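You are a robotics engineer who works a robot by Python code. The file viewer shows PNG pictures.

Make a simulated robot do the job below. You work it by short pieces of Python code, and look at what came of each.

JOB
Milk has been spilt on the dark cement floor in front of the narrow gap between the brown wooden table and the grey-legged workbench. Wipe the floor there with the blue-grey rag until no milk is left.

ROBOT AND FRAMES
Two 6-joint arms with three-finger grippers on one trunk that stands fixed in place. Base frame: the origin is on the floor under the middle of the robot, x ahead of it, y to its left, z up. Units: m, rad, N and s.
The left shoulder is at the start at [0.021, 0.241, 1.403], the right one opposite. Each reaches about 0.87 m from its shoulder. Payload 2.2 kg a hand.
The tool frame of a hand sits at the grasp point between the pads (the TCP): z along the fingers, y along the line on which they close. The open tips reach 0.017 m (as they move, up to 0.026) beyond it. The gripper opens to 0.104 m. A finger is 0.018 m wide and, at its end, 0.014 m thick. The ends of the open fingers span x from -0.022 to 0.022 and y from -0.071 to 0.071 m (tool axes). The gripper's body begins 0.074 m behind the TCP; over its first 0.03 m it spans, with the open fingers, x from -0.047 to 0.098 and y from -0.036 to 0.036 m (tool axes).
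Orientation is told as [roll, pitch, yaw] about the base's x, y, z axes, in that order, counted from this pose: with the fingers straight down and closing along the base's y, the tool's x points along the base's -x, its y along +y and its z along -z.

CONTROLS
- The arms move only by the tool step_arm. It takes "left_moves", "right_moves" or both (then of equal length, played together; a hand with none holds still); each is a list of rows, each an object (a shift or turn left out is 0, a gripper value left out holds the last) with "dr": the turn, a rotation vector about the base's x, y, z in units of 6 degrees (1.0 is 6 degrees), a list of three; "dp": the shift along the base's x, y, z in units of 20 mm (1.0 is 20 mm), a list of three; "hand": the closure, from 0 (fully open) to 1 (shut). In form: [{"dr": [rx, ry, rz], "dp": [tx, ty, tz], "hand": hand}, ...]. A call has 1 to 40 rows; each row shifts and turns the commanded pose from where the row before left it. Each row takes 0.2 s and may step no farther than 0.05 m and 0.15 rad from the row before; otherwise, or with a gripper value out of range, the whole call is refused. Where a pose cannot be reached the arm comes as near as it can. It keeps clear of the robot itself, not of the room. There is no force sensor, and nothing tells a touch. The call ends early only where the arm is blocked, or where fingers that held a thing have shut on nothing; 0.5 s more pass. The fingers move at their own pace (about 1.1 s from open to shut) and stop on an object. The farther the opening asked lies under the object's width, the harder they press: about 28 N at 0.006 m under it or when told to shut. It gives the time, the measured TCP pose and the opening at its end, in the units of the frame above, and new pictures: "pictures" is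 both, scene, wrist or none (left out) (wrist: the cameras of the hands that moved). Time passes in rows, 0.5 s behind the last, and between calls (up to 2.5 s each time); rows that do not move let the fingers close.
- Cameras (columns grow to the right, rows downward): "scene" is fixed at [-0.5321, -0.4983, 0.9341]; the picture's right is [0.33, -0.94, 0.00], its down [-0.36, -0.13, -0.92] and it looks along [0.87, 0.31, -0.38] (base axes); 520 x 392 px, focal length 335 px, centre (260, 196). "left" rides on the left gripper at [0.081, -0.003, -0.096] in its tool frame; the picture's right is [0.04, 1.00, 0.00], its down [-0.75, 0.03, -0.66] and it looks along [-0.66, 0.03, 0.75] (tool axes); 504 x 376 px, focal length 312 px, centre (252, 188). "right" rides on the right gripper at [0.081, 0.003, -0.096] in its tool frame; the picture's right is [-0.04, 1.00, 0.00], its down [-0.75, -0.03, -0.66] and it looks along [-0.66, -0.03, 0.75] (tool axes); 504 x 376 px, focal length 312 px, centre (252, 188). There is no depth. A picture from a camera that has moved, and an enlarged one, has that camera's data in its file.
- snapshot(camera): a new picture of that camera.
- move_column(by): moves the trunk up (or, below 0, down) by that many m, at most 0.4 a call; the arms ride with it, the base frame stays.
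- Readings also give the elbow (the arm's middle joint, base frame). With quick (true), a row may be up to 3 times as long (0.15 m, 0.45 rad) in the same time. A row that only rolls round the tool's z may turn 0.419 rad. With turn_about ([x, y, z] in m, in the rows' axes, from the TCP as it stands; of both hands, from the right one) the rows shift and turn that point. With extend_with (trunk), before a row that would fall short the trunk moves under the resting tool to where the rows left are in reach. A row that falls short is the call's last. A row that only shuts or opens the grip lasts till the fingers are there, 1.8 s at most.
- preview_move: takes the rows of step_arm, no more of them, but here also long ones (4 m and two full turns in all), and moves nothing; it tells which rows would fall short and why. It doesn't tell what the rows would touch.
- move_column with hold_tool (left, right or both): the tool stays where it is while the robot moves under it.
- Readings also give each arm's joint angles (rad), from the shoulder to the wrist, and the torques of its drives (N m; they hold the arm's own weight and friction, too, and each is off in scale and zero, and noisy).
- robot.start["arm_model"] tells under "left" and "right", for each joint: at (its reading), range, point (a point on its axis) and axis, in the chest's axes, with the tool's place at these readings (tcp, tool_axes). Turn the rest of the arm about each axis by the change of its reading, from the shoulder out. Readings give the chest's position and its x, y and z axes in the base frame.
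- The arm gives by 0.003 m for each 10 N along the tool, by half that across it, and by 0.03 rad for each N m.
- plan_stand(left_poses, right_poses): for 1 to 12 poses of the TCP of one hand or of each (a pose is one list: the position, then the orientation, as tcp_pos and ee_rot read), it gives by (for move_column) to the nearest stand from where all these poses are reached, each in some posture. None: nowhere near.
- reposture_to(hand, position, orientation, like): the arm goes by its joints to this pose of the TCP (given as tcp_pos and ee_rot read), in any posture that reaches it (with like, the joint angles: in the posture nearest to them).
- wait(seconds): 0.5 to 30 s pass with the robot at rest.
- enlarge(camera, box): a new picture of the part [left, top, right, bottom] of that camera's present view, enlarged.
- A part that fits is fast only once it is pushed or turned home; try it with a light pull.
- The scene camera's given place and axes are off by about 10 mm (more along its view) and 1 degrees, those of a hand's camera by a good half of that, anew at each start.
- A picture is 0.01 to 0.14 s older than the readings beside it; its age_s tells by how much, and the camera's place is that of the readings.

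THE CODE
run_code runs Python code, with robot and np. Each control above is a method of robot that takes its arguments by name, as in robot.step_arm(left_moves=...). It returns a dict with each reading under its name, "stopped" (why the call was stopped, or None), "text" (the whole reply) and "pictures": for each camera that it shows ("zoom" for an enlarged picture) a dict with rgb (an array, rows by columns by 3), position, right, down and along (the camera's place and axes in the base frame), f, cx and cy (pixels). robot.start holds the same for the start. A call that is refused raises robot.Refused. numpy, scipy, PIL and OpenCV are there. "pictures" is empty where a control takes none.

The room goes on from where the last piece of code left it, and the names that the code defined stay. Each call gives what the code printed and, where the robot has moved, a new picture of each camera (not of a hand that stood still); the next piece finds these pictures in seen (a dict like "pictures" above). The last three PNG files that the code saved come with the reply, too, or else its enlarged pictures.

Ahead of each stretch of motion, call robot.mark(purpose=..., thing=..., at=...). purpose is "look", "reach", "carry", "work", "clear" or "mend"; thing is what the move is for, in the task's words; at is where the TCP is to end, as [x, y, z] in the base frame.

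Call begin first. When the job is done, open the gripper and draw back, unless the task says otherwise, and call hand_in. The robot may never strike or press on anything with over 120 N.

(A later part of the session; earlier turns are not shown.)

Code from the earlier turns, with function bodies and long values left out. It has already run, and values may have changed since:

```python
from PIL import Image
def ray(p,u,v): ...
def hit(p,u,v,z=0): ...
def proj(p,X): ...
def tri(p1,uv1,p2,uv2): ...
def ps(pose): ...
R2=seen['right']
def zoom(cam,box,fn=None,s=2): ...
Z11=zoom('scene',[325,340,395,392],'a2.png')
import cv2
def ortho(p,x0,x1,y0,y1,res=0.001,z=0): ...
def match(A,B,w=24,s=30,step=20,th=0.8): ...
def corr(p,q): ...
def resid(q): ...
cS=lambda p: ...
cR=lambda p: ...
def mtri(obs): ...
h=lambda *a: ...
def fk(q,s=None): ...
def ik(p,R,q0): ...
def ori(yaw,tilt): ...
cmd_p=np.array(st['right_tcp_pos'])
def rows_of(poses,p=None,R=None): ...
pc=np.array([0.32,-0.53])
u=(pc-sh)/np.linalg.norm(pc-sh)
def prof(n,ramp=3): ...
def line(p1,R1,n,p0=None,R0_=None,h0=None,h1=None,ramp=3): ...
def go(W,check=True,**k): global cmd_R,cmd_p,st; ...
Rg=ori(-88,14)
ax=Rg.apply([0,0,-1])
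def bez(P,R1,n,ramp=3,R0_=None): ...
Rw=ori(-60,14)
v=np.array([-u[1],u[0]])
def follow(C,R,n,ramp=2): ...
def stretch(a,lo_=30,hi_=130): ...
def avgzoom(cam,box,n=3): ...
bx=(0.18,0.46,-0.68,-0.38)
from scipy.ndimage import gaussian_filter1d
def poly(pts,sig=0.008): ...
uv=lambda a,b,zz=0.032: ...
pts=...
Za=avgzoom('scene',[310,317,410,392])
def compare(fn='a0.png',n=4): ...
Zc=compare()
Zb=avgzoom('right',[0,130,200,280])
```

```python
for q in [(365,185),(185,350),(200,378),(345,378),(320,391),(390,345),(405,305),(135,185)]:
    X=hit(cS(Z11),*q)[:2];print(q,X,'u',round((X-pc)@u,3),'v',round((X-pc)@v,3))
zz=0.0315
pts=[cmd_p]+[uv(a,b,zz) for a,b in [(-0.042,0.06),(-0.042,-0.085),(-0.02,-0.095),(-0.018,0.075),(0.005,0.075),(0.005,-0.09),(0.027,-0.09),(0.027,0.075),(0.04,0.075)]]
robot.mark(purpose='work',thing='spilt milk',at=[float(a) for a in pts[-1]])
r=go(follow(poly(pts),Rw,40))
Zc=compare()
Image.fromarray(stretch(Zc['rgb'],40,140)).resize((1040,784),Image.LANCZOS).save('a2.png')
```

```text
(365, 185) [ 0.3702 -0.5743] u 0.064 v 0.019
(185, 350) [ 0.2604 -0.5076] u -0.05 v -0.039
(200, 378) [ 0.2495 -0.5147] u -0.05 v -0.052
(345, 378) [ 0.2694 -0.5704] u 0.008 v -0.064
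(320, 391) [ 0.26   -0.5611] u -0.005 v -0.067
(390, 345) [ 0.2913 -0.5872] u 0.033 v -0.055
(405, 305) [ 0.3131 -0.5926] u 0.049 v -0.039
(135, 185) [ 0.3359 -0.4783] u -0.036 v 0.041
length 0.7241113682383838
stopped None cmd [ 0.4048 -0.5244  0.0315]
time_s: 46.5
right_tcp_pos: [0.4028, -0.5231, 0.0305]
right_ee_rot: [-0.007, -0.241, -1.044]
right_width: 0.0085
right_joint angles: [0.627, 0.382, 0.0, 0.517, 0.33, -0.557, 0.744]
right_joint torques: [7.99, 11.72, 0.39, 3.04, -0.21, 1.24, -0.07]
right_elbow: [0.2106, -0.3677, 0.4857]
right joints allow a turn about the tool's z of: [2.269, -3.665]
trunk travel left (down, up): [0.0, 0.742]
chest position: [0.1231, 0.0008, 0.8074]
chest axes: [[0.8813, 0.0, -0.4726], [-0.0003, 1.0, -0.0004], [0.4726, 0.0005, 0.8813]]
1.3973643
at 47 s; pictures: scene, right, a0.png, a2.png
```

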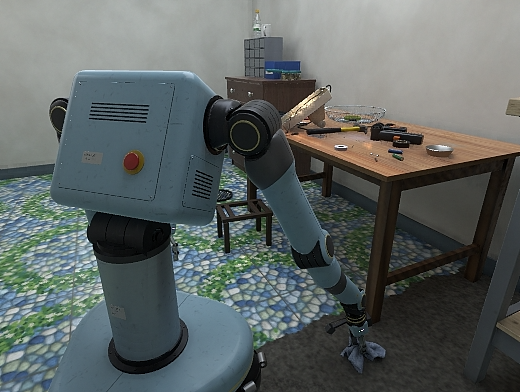

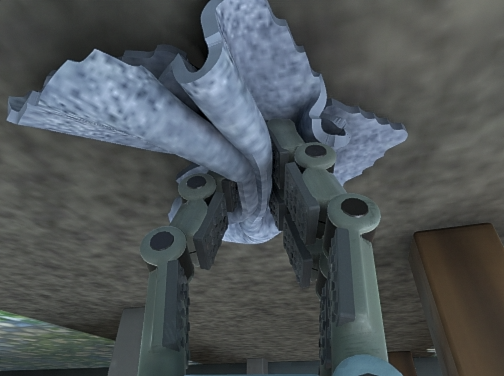

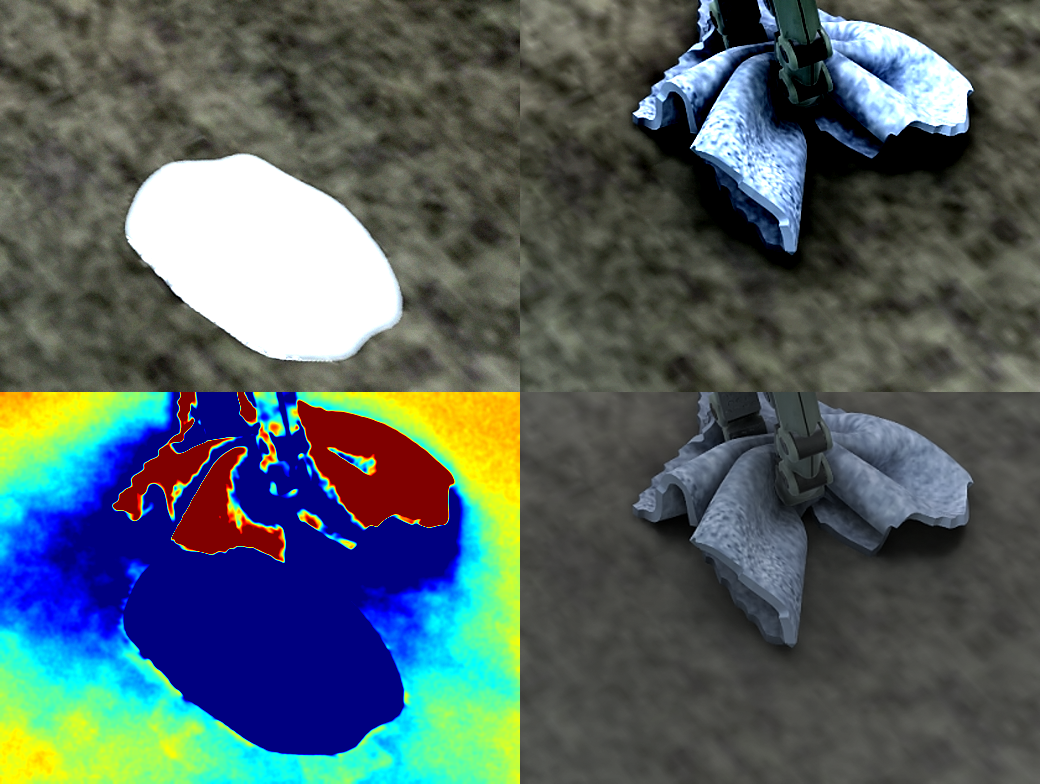

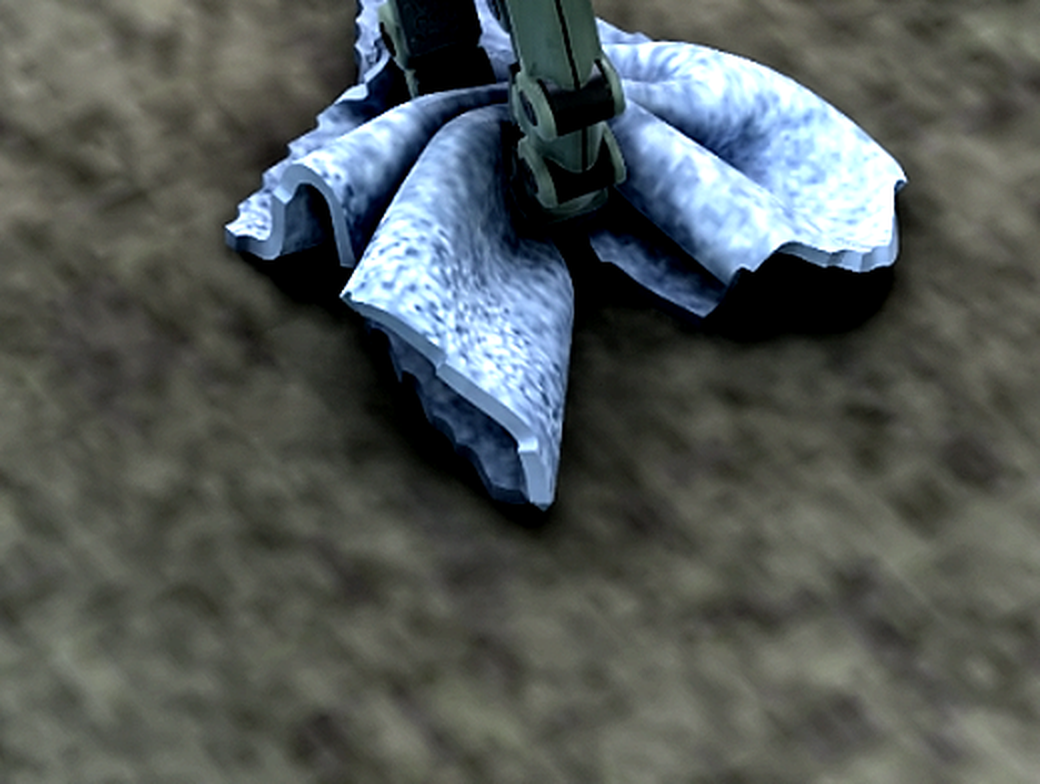

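```python
from scipy.ndimage import median_filter
def fine(A,B,gain=1400):
    A=cv2.GaussianBlur(A.astype('f4').mean(-1),(0,0),1.5);B=cv2.GaussianBlur(B.astype('f4').mean(-1),(0,0),1.5)
    D=np.log((B+1)/(A+1));bg=cv2.resize(median_filter(D[::4,::4],21,mode='nearest'),D.shape[::-1],interpolation=cv2.INTER_CUBIC)
    return np.repeat(np.clip(128+(D-bg)*gain,0,255).astype('u1')[...,None],3,-1)
def flat(B,g=700):
    B=np.log(cv2.GaussianBlur(B.astype('f4').mean(-1),(0,0),0.7)+1);bg=cv2.GaussianBlur(cv2.resize(median_filter(B[::4,::4],21,mode='nearest'),B.shape[::-1]),(0,0),4)
    return np.repeat(np.clip(128+(B-bg)*g,0,255).astype('u1')[...,None],3,-1)
Zc=avgzoom('scene',[325,340,395,392],8)
Image.fromarray(fine(Z11['rgb'],Zc['rgb'])).resize((1040,784),Image.LANCZOS).save('a0.png')
Image.fromarray(flat(Zc['rgb'])).resize((1040,784),Image.LANCZOS).save('a1.png')
Zb=avgzoom('right',[0,0,504,376]);Image.fromarray(stretch(Zb['rgb'],20,130)).resize((1008,752),Image.LANCZOS).save('a2.png')
```

```text
at 47 s; pictures: a0.png, a1.png, a2.png
```

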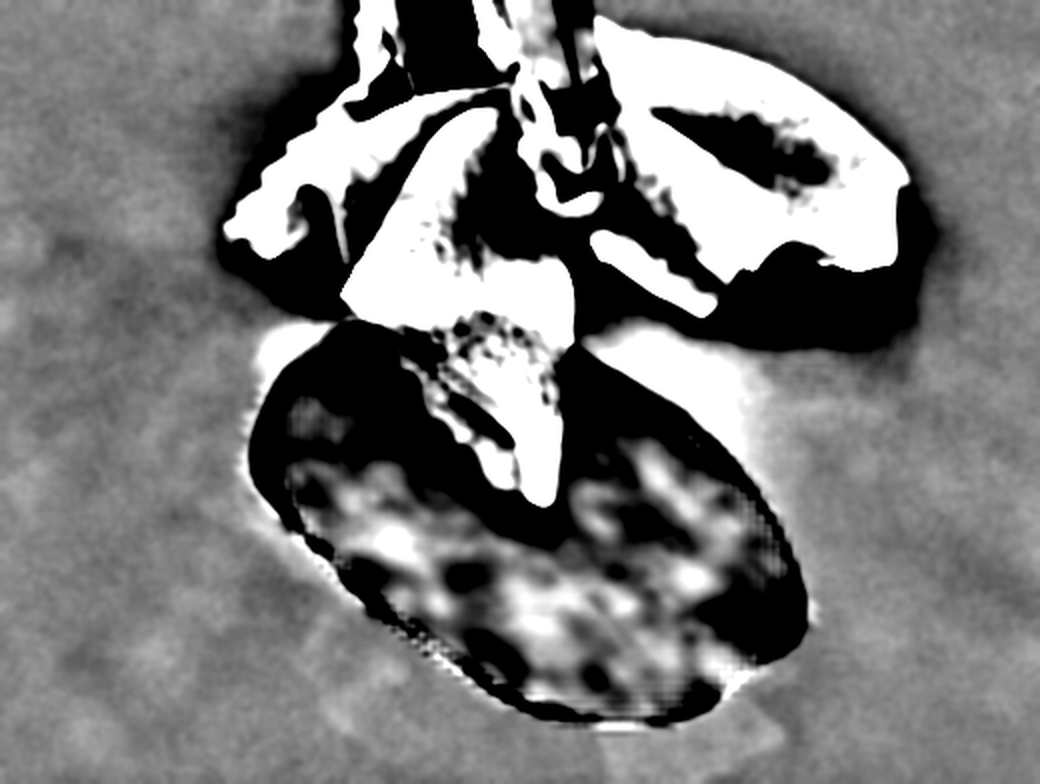

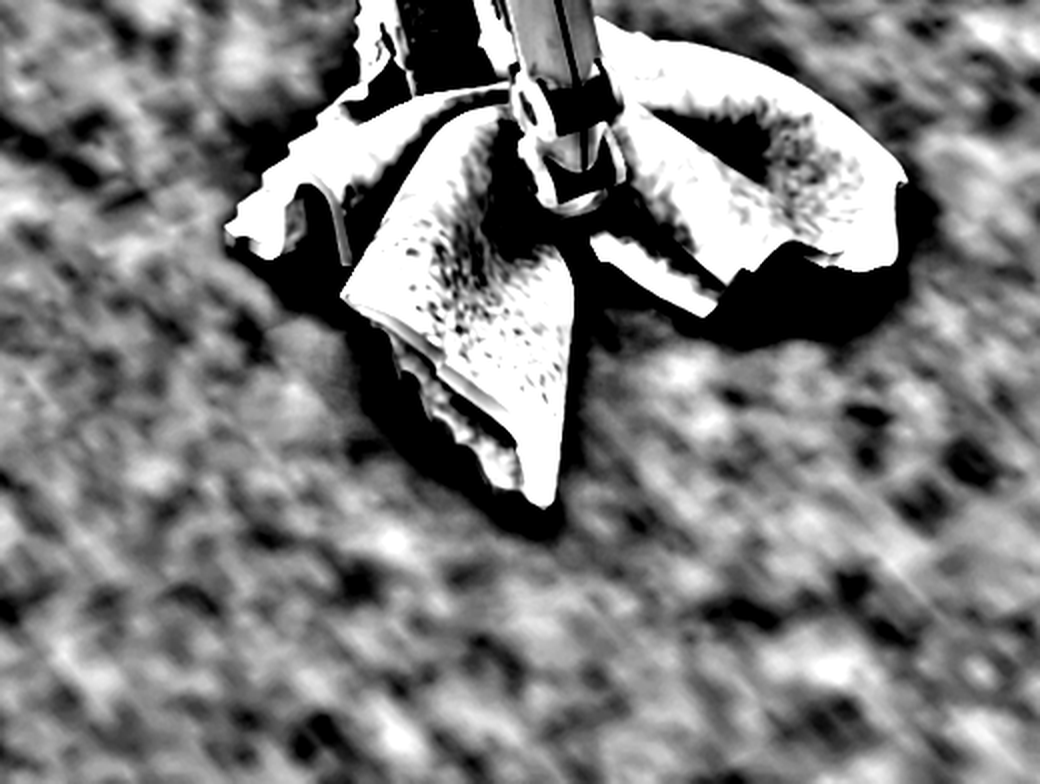

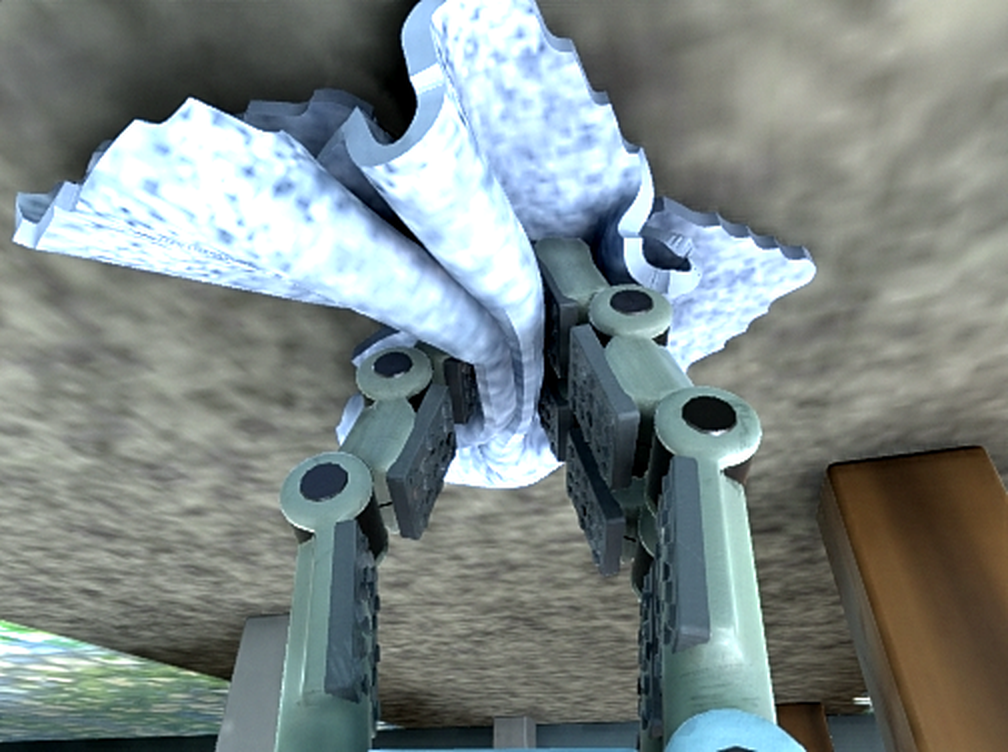

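```python
Zprev=Zc
pts=[cmd_p]+[uv(a,b,zz) for a,b in [(0.052,0.04),(0.054,0.0),(0.048,-0.05),(0.04,-0.085),(0.018,-0.095),(0.018,0.075),(-0.005,0.08),(-0.005,-0.095),(-0.038,-0.085),(-0.036,0.09)]]
robot.mark(purpose='work',thing='spilt milk',at=[float(a) for a in pts[-1]])
r=go(follow(poly(pts),Rw,40))
Zc=avgzoom('scene',[325,340,395,392],8)
def fine2(A,B,gain=1400):
    blue=lambda I:cv2.dilate((cv2.GaussianBlur(I[...,2].astype('f4')-I[...,0],(0,0),2)>4).astype('u1'),np.ones((11,11),'u1'))
    m=1-np.maximum(blue(A),blue(B)).astype('f4')
    A=cv2.GaussianBlur(A.astype('f4').mean(-1),(0,0),1.5);B=cv2.GaussianBlur(B.astype('f4').mean(-1),(0,0),1.5)
    D=np.log((B+1)/(A+1));bg=cv2.GaussianBlur(D*m,(0,0),22)/(cv2.GaussianBlur(m,(0,0),22)+1e-6)
    o=np.repeat(np.clip(128+(D-bg)*gain,0,255).astype('u1')[...,None],3,-1);o[m==0]=(60,60,120);return o
Image.fromarray(fine2(Z11['rgb'],Zc['rgb'])).resize((1040,784),Image.LANCZOS).save('a0.png')
Image.fromarray(fine2(Zprev['rgb'],Zc['rgb'])).resize((1040,784),Image.LANCZOS).save('a1.png')
Image.fromarray(stretch(Zc['rgb'],25,130)).resize((1040,784),Image.LANCZOS).save('a2.png')
```

```text
length 0.735306521983292
stopped None cmd [ 0.3775 -0.4519  0.0315]
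time_s: 55.4
right_tcp_pos: [0.3747, -0.4516, 0.0312]
right_ee_rot: [-0.013, -0.245, -1.042]
right_width: 0.0085
right_joint angles: [0.405, 0.297, 0.0, 0.894, 0.113, -0.696, 1.002]
right_joint torques: [6.18, 3.89, 0.41, 3.67, 0.68, 1.05, -0.06]
right_elbow: [0.1417, -0.3399, 0.4676]
right joints allow a turn about the tool's z of: [1.92, -4.014]
trunk travel left (down, up): [0.0, 0.742]
chest position: [0.123, 0.0007, 0.8074]
chest axes: [[0.8813, -0.0003, -0.4726], [0.0001, 1.0, -0.0005], [0.4726, 0.0004, 0.8813]]
at 55 s; pictures: scene, right, a0.png, a1.png, a2.png
```

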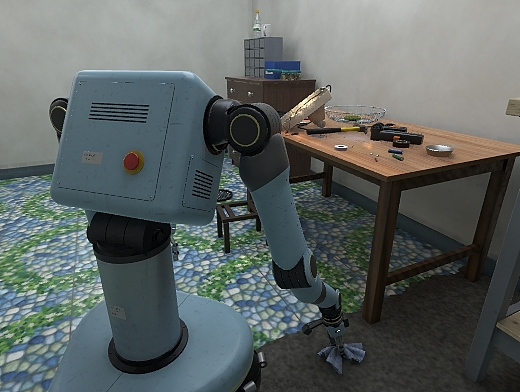

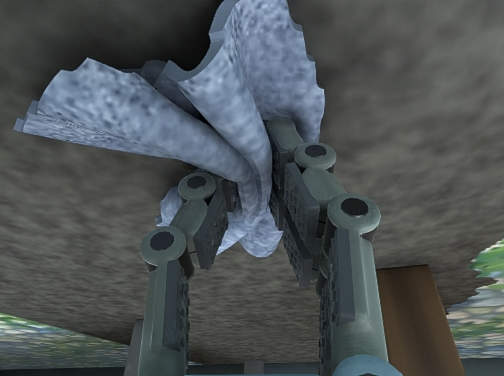

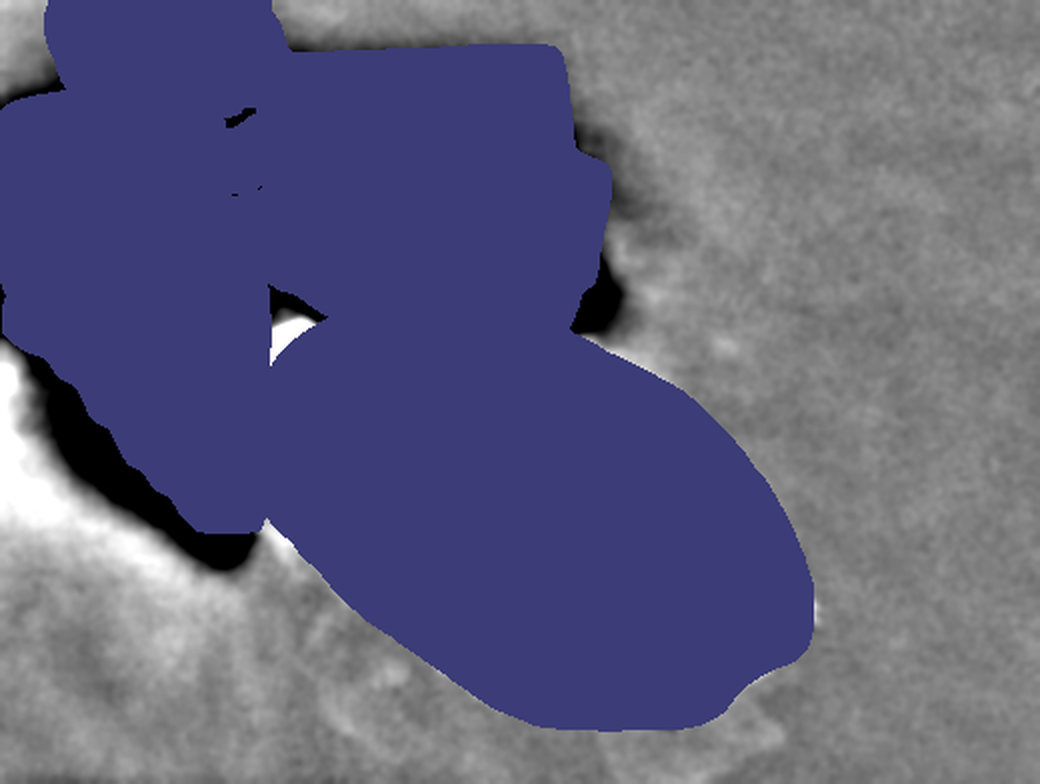

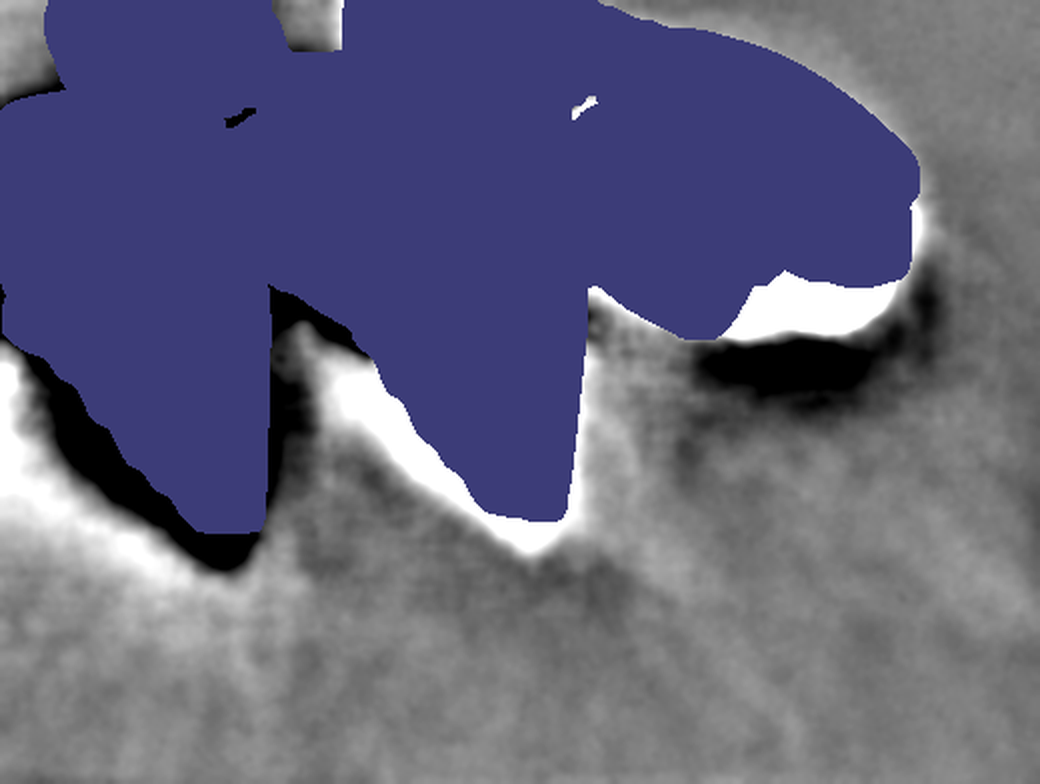

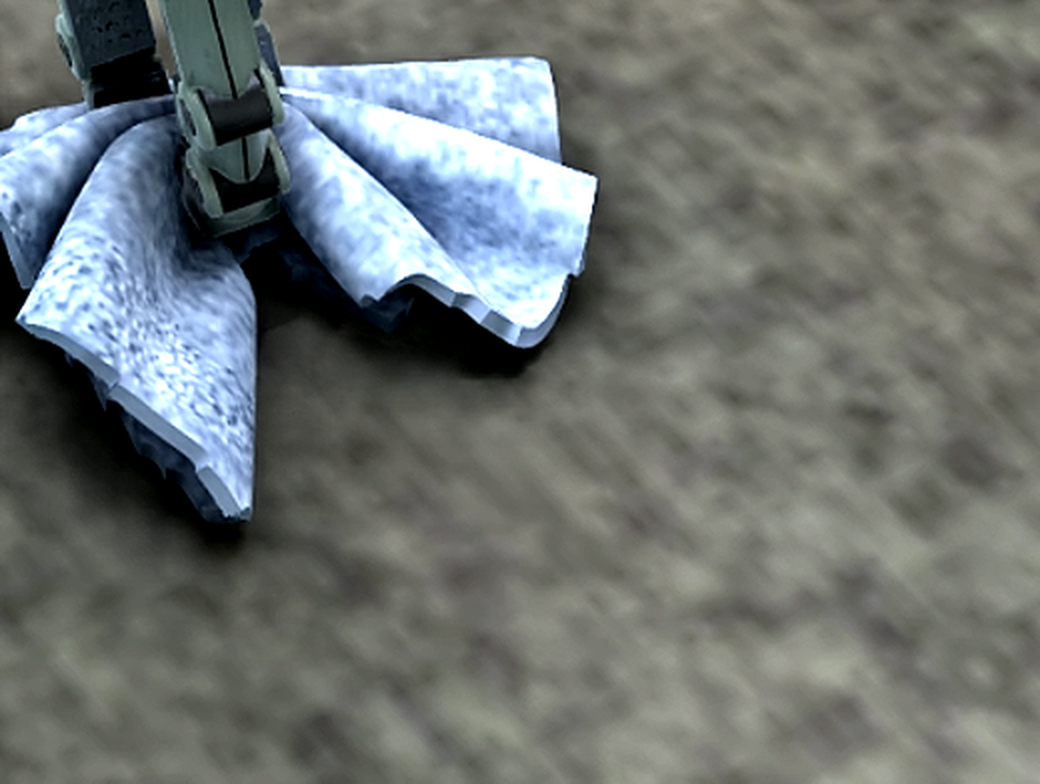

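```python
Z4th=Zc
Pb=np.array([0.444,-0.258,0.10])
robot.mark(purpose='carry',thing='blue-grey rag',at=[0.444,-0.258,0.037])
r=go(bez([cmd_p,cmd_p+[0,0,0.11],cmd_p+[0.01,0.03,0.11],Pb+[-0.005,-0.02,0.04],Pb],Rg,11))
Zc=avgzoom('scene',[325,340,395,392],8)
Image.fromarray(np.hstack([fine2(Z11['rgb'],Zc['rgb']),stretch(Zc['rgb'],35,125)])).resize((1560,588),Image.LANCZOS).save('a0.png')
Zd=avgzoom('scene',[230,270,400,392],6)
Image.fromarray(Zd['rgb']).resize((1040,784),Image.LANCZOS).save('a1.png')
Ze=avgzoom('right',[0,180,200,330],4)
Image.fromarray(stretch(Ze['rgb'],20,140)).resize((1008,752),Image.LANCZOS).save('a2.png')
```

```text
stopped None cmd [ 0.444 -0.258  0.1  ]
time_s: 58.1
right_tcp_pos: [0.443, -0.2563, 0.0979]
right_ee_rot: [-0.002, -0.241, -1.526]
right_width: 0.0085
right_joint angles: [0.464, -0.073, 0.0, 1.199, -0.34, -1.182, 1.658]
right_joint torques: [6.46, -1.13, 0.39, 5.29, -0.3, -0.15, 0.05]
right_elbow: [0.1572, -0.2166, 0.4555]
right joints allow a turn about the tool's z of: [1.222, -4.538]
trunk travel left (down, up): [0.0, 0.742]
chest position: [0.1233, 0.0004, 0.8073]
chest axes: [[0.8811, 0.0, -0.4729], [0.0, 1.0, 0.0], [0.4729, 0.0, 0.8811]]
at 59 s; pictures: scene, right, a0.png, a1.png, a2.png
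```

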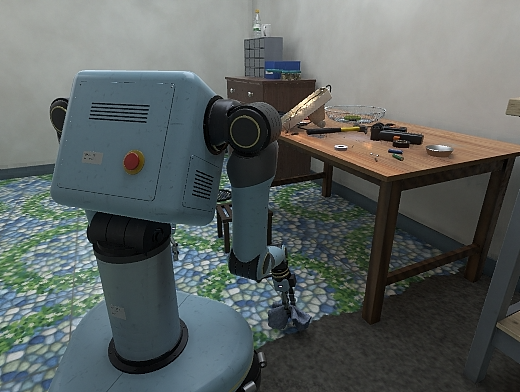

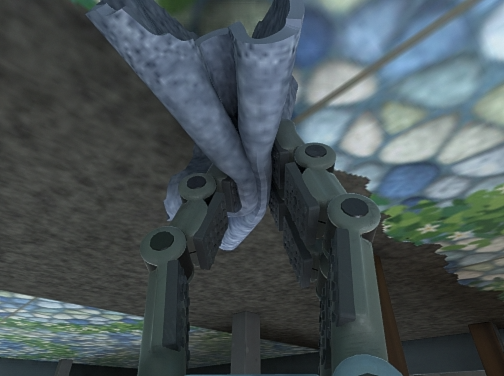

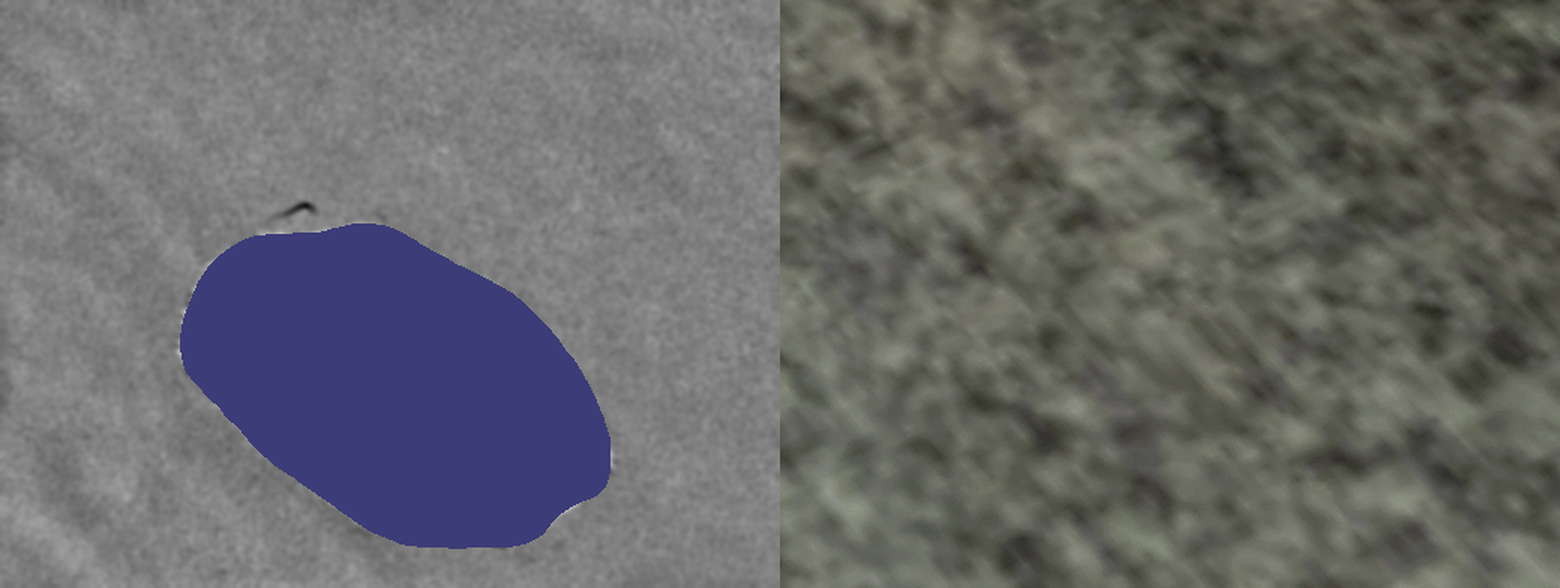

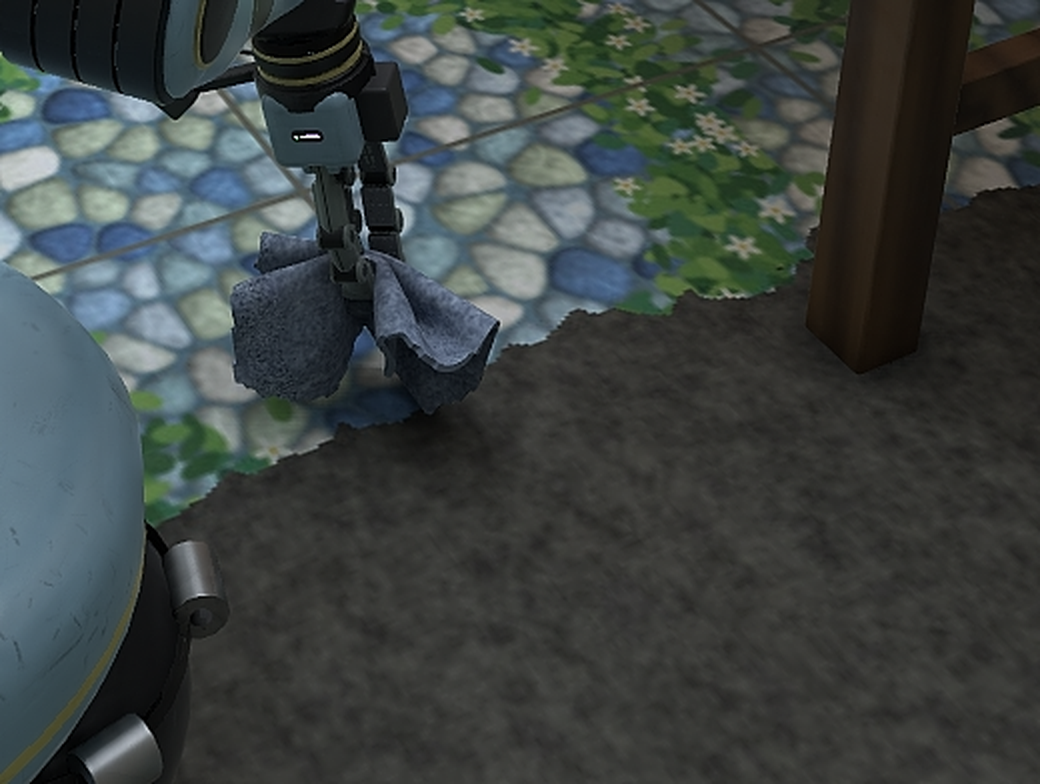

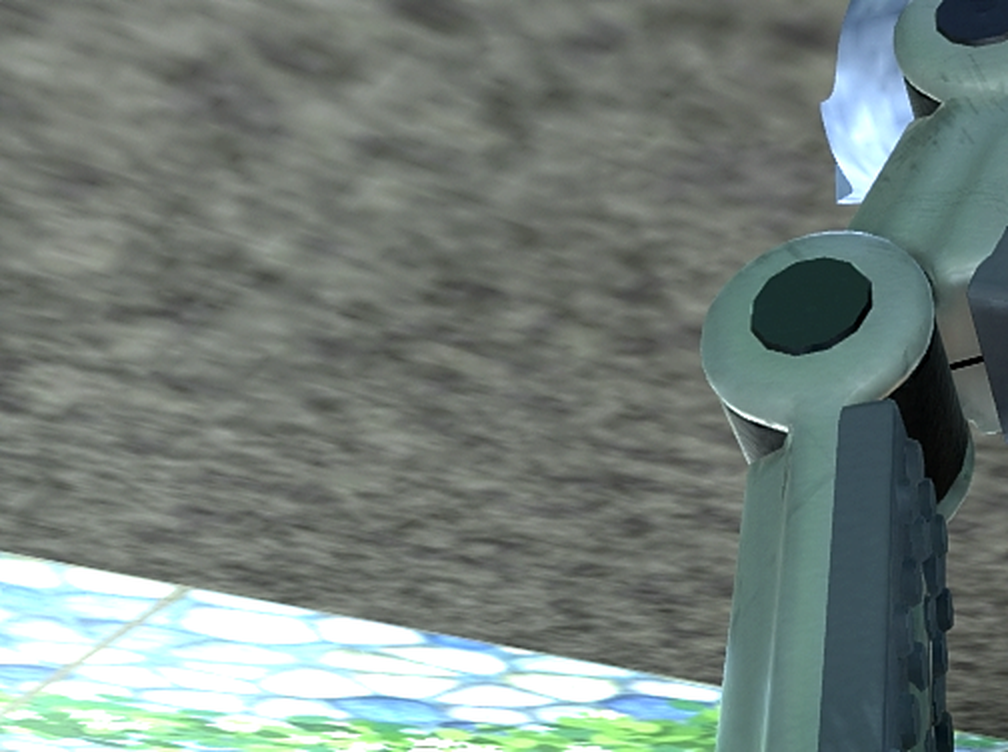

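```python
Pd=np.array([0.444,-0.260,0.039])
robot.mark(purpose='carry',thing='blue-grey rag',at=[float(a) for a in Pd])
r=go(line(Pd,Rg,5,ramp=2))
if r is not None and r['stopped'] is None:
    Pu=np.array([0.43,-0.25,0.22])
    robot.mark(purpose='clear',thing='blue-grey rag',at=[float(a) for a in Pu])
    r=go([(Pd,Rg,0.0)]+bez([Pd,Pd-ax*0.07,Pu],Rg,8))
Zd=avgzoom('scene',[230,270,400,392],6)
Image.fromarray(Zd['rgb']).resize((1040,784),Image.LANCZOS).save('a1.png')
Ze=avgzoom('right',[40,70,360,309],4)
Image.fromarray(stretch(Ze['rgb'],20,140)).resize((1008,752),Image.LANCZOS).save('a2.png')
```

```text
stopped None cmd [ 0.444 -0.26   0.039]
time_s: 60.8
right_tcp_pos: [0.4419, -0.2595, 0.037]
right_ee_rot: [-0.003, -0.245, -1.535]
right_width: 0.0085
right_joint angles: [0.606, -0.056, 0.0, 0.798, -0.374, -0.941, 1.766]
right_joint torques: [6.79, -0.91, 0.37, 3.7, -0.03, -0.11, 0.04]
right_elbow: [0.2089, -0.2217, 0.461]
right joints allow a turn about the tool's z of: [1.222, -4.712]
trunk travel left (down, up): [0.0, 0.742]
chest position: [0.1232, 0.0005, 0.8074]
chest axes: [[0.8812, 0.0, -0.4727], [0.0, 1.0, -0.0001], [0.4727, 0.0001, 0.8812]]
stopped None cmd [ 0.43 -0.25  0.22]
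time_s: 64.0
right_tcp_pos: [0.4285, -0.2501, 0.2177]
right_ee_rot: [-0.005, -0.243, -1.533]
right_width: 0.1036
right_joint angles: [0.316, -0.134, 0.0, 1.735, -0.375, -1.548, 1.513]
right_joint torques: [6.01, -2.06, 0.42, 5.6, -0.46, 0.0, 0.01]
right_elbow: [0.1096, -0.1957, 0.4604]
right joints allow a turn about the tool's z of: [1.396, -4.538]
trunk travel left (down, up): [0.0, 0.742]
chest position: [0.1233, 0.0004, 0.8073]
chest axes: [[0.8811, 0.0, -0.4729], [0.0, 1.0, 0.0], [0.4729, 0.0, 0.8811]]
at 64 s; pictures: scene, right, a1.png, a2.png
```

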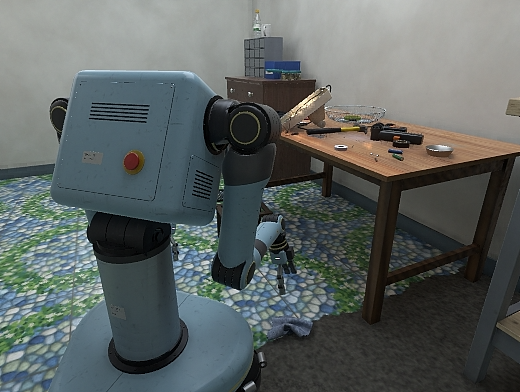

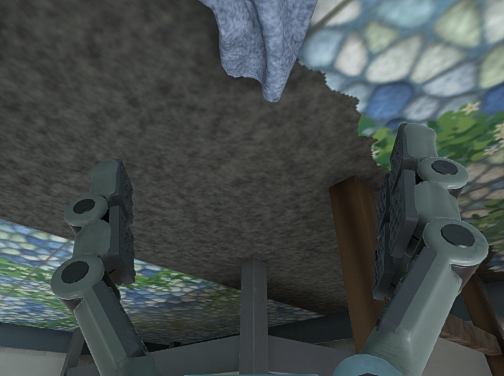

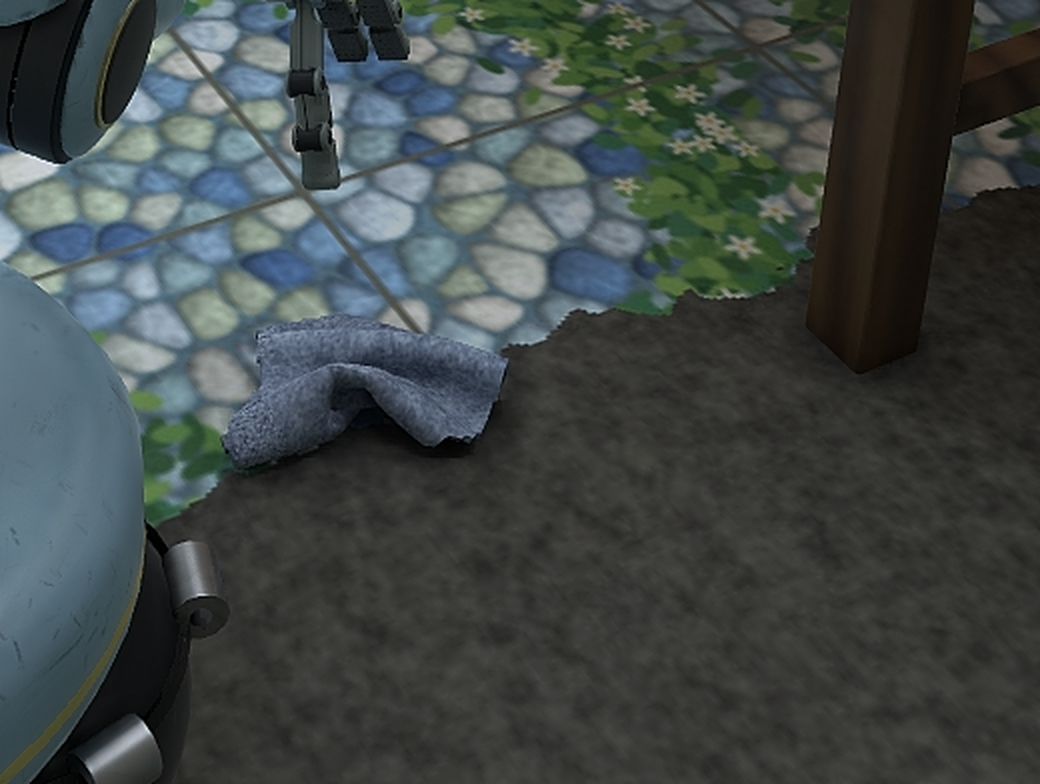

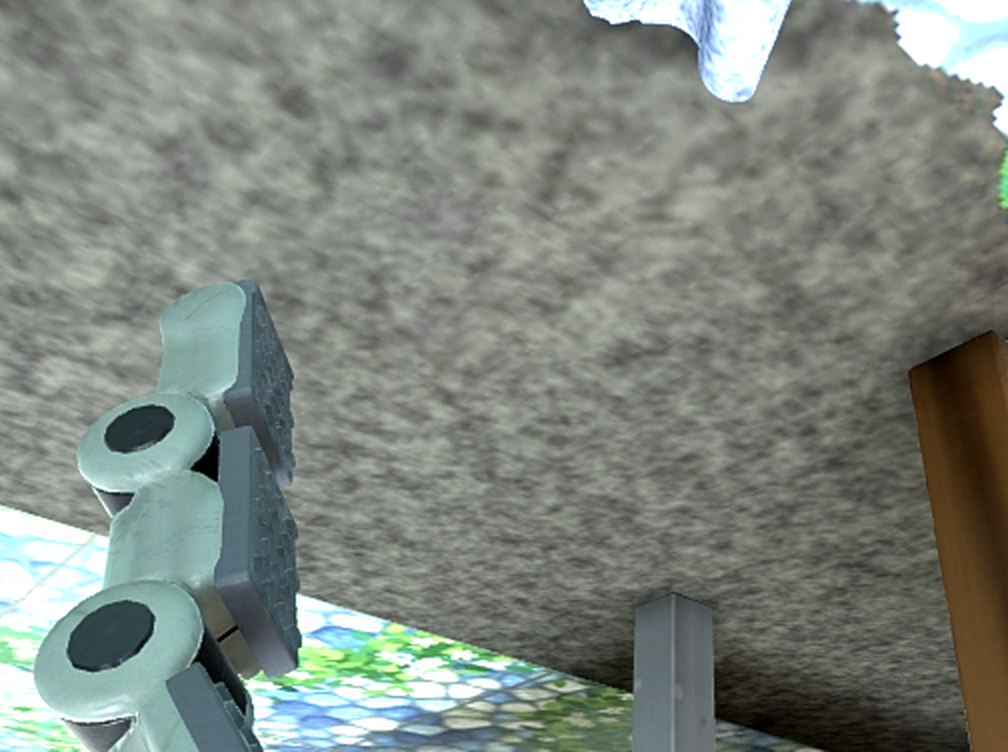

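Request:
hand_in()

```text
Handed in.
```

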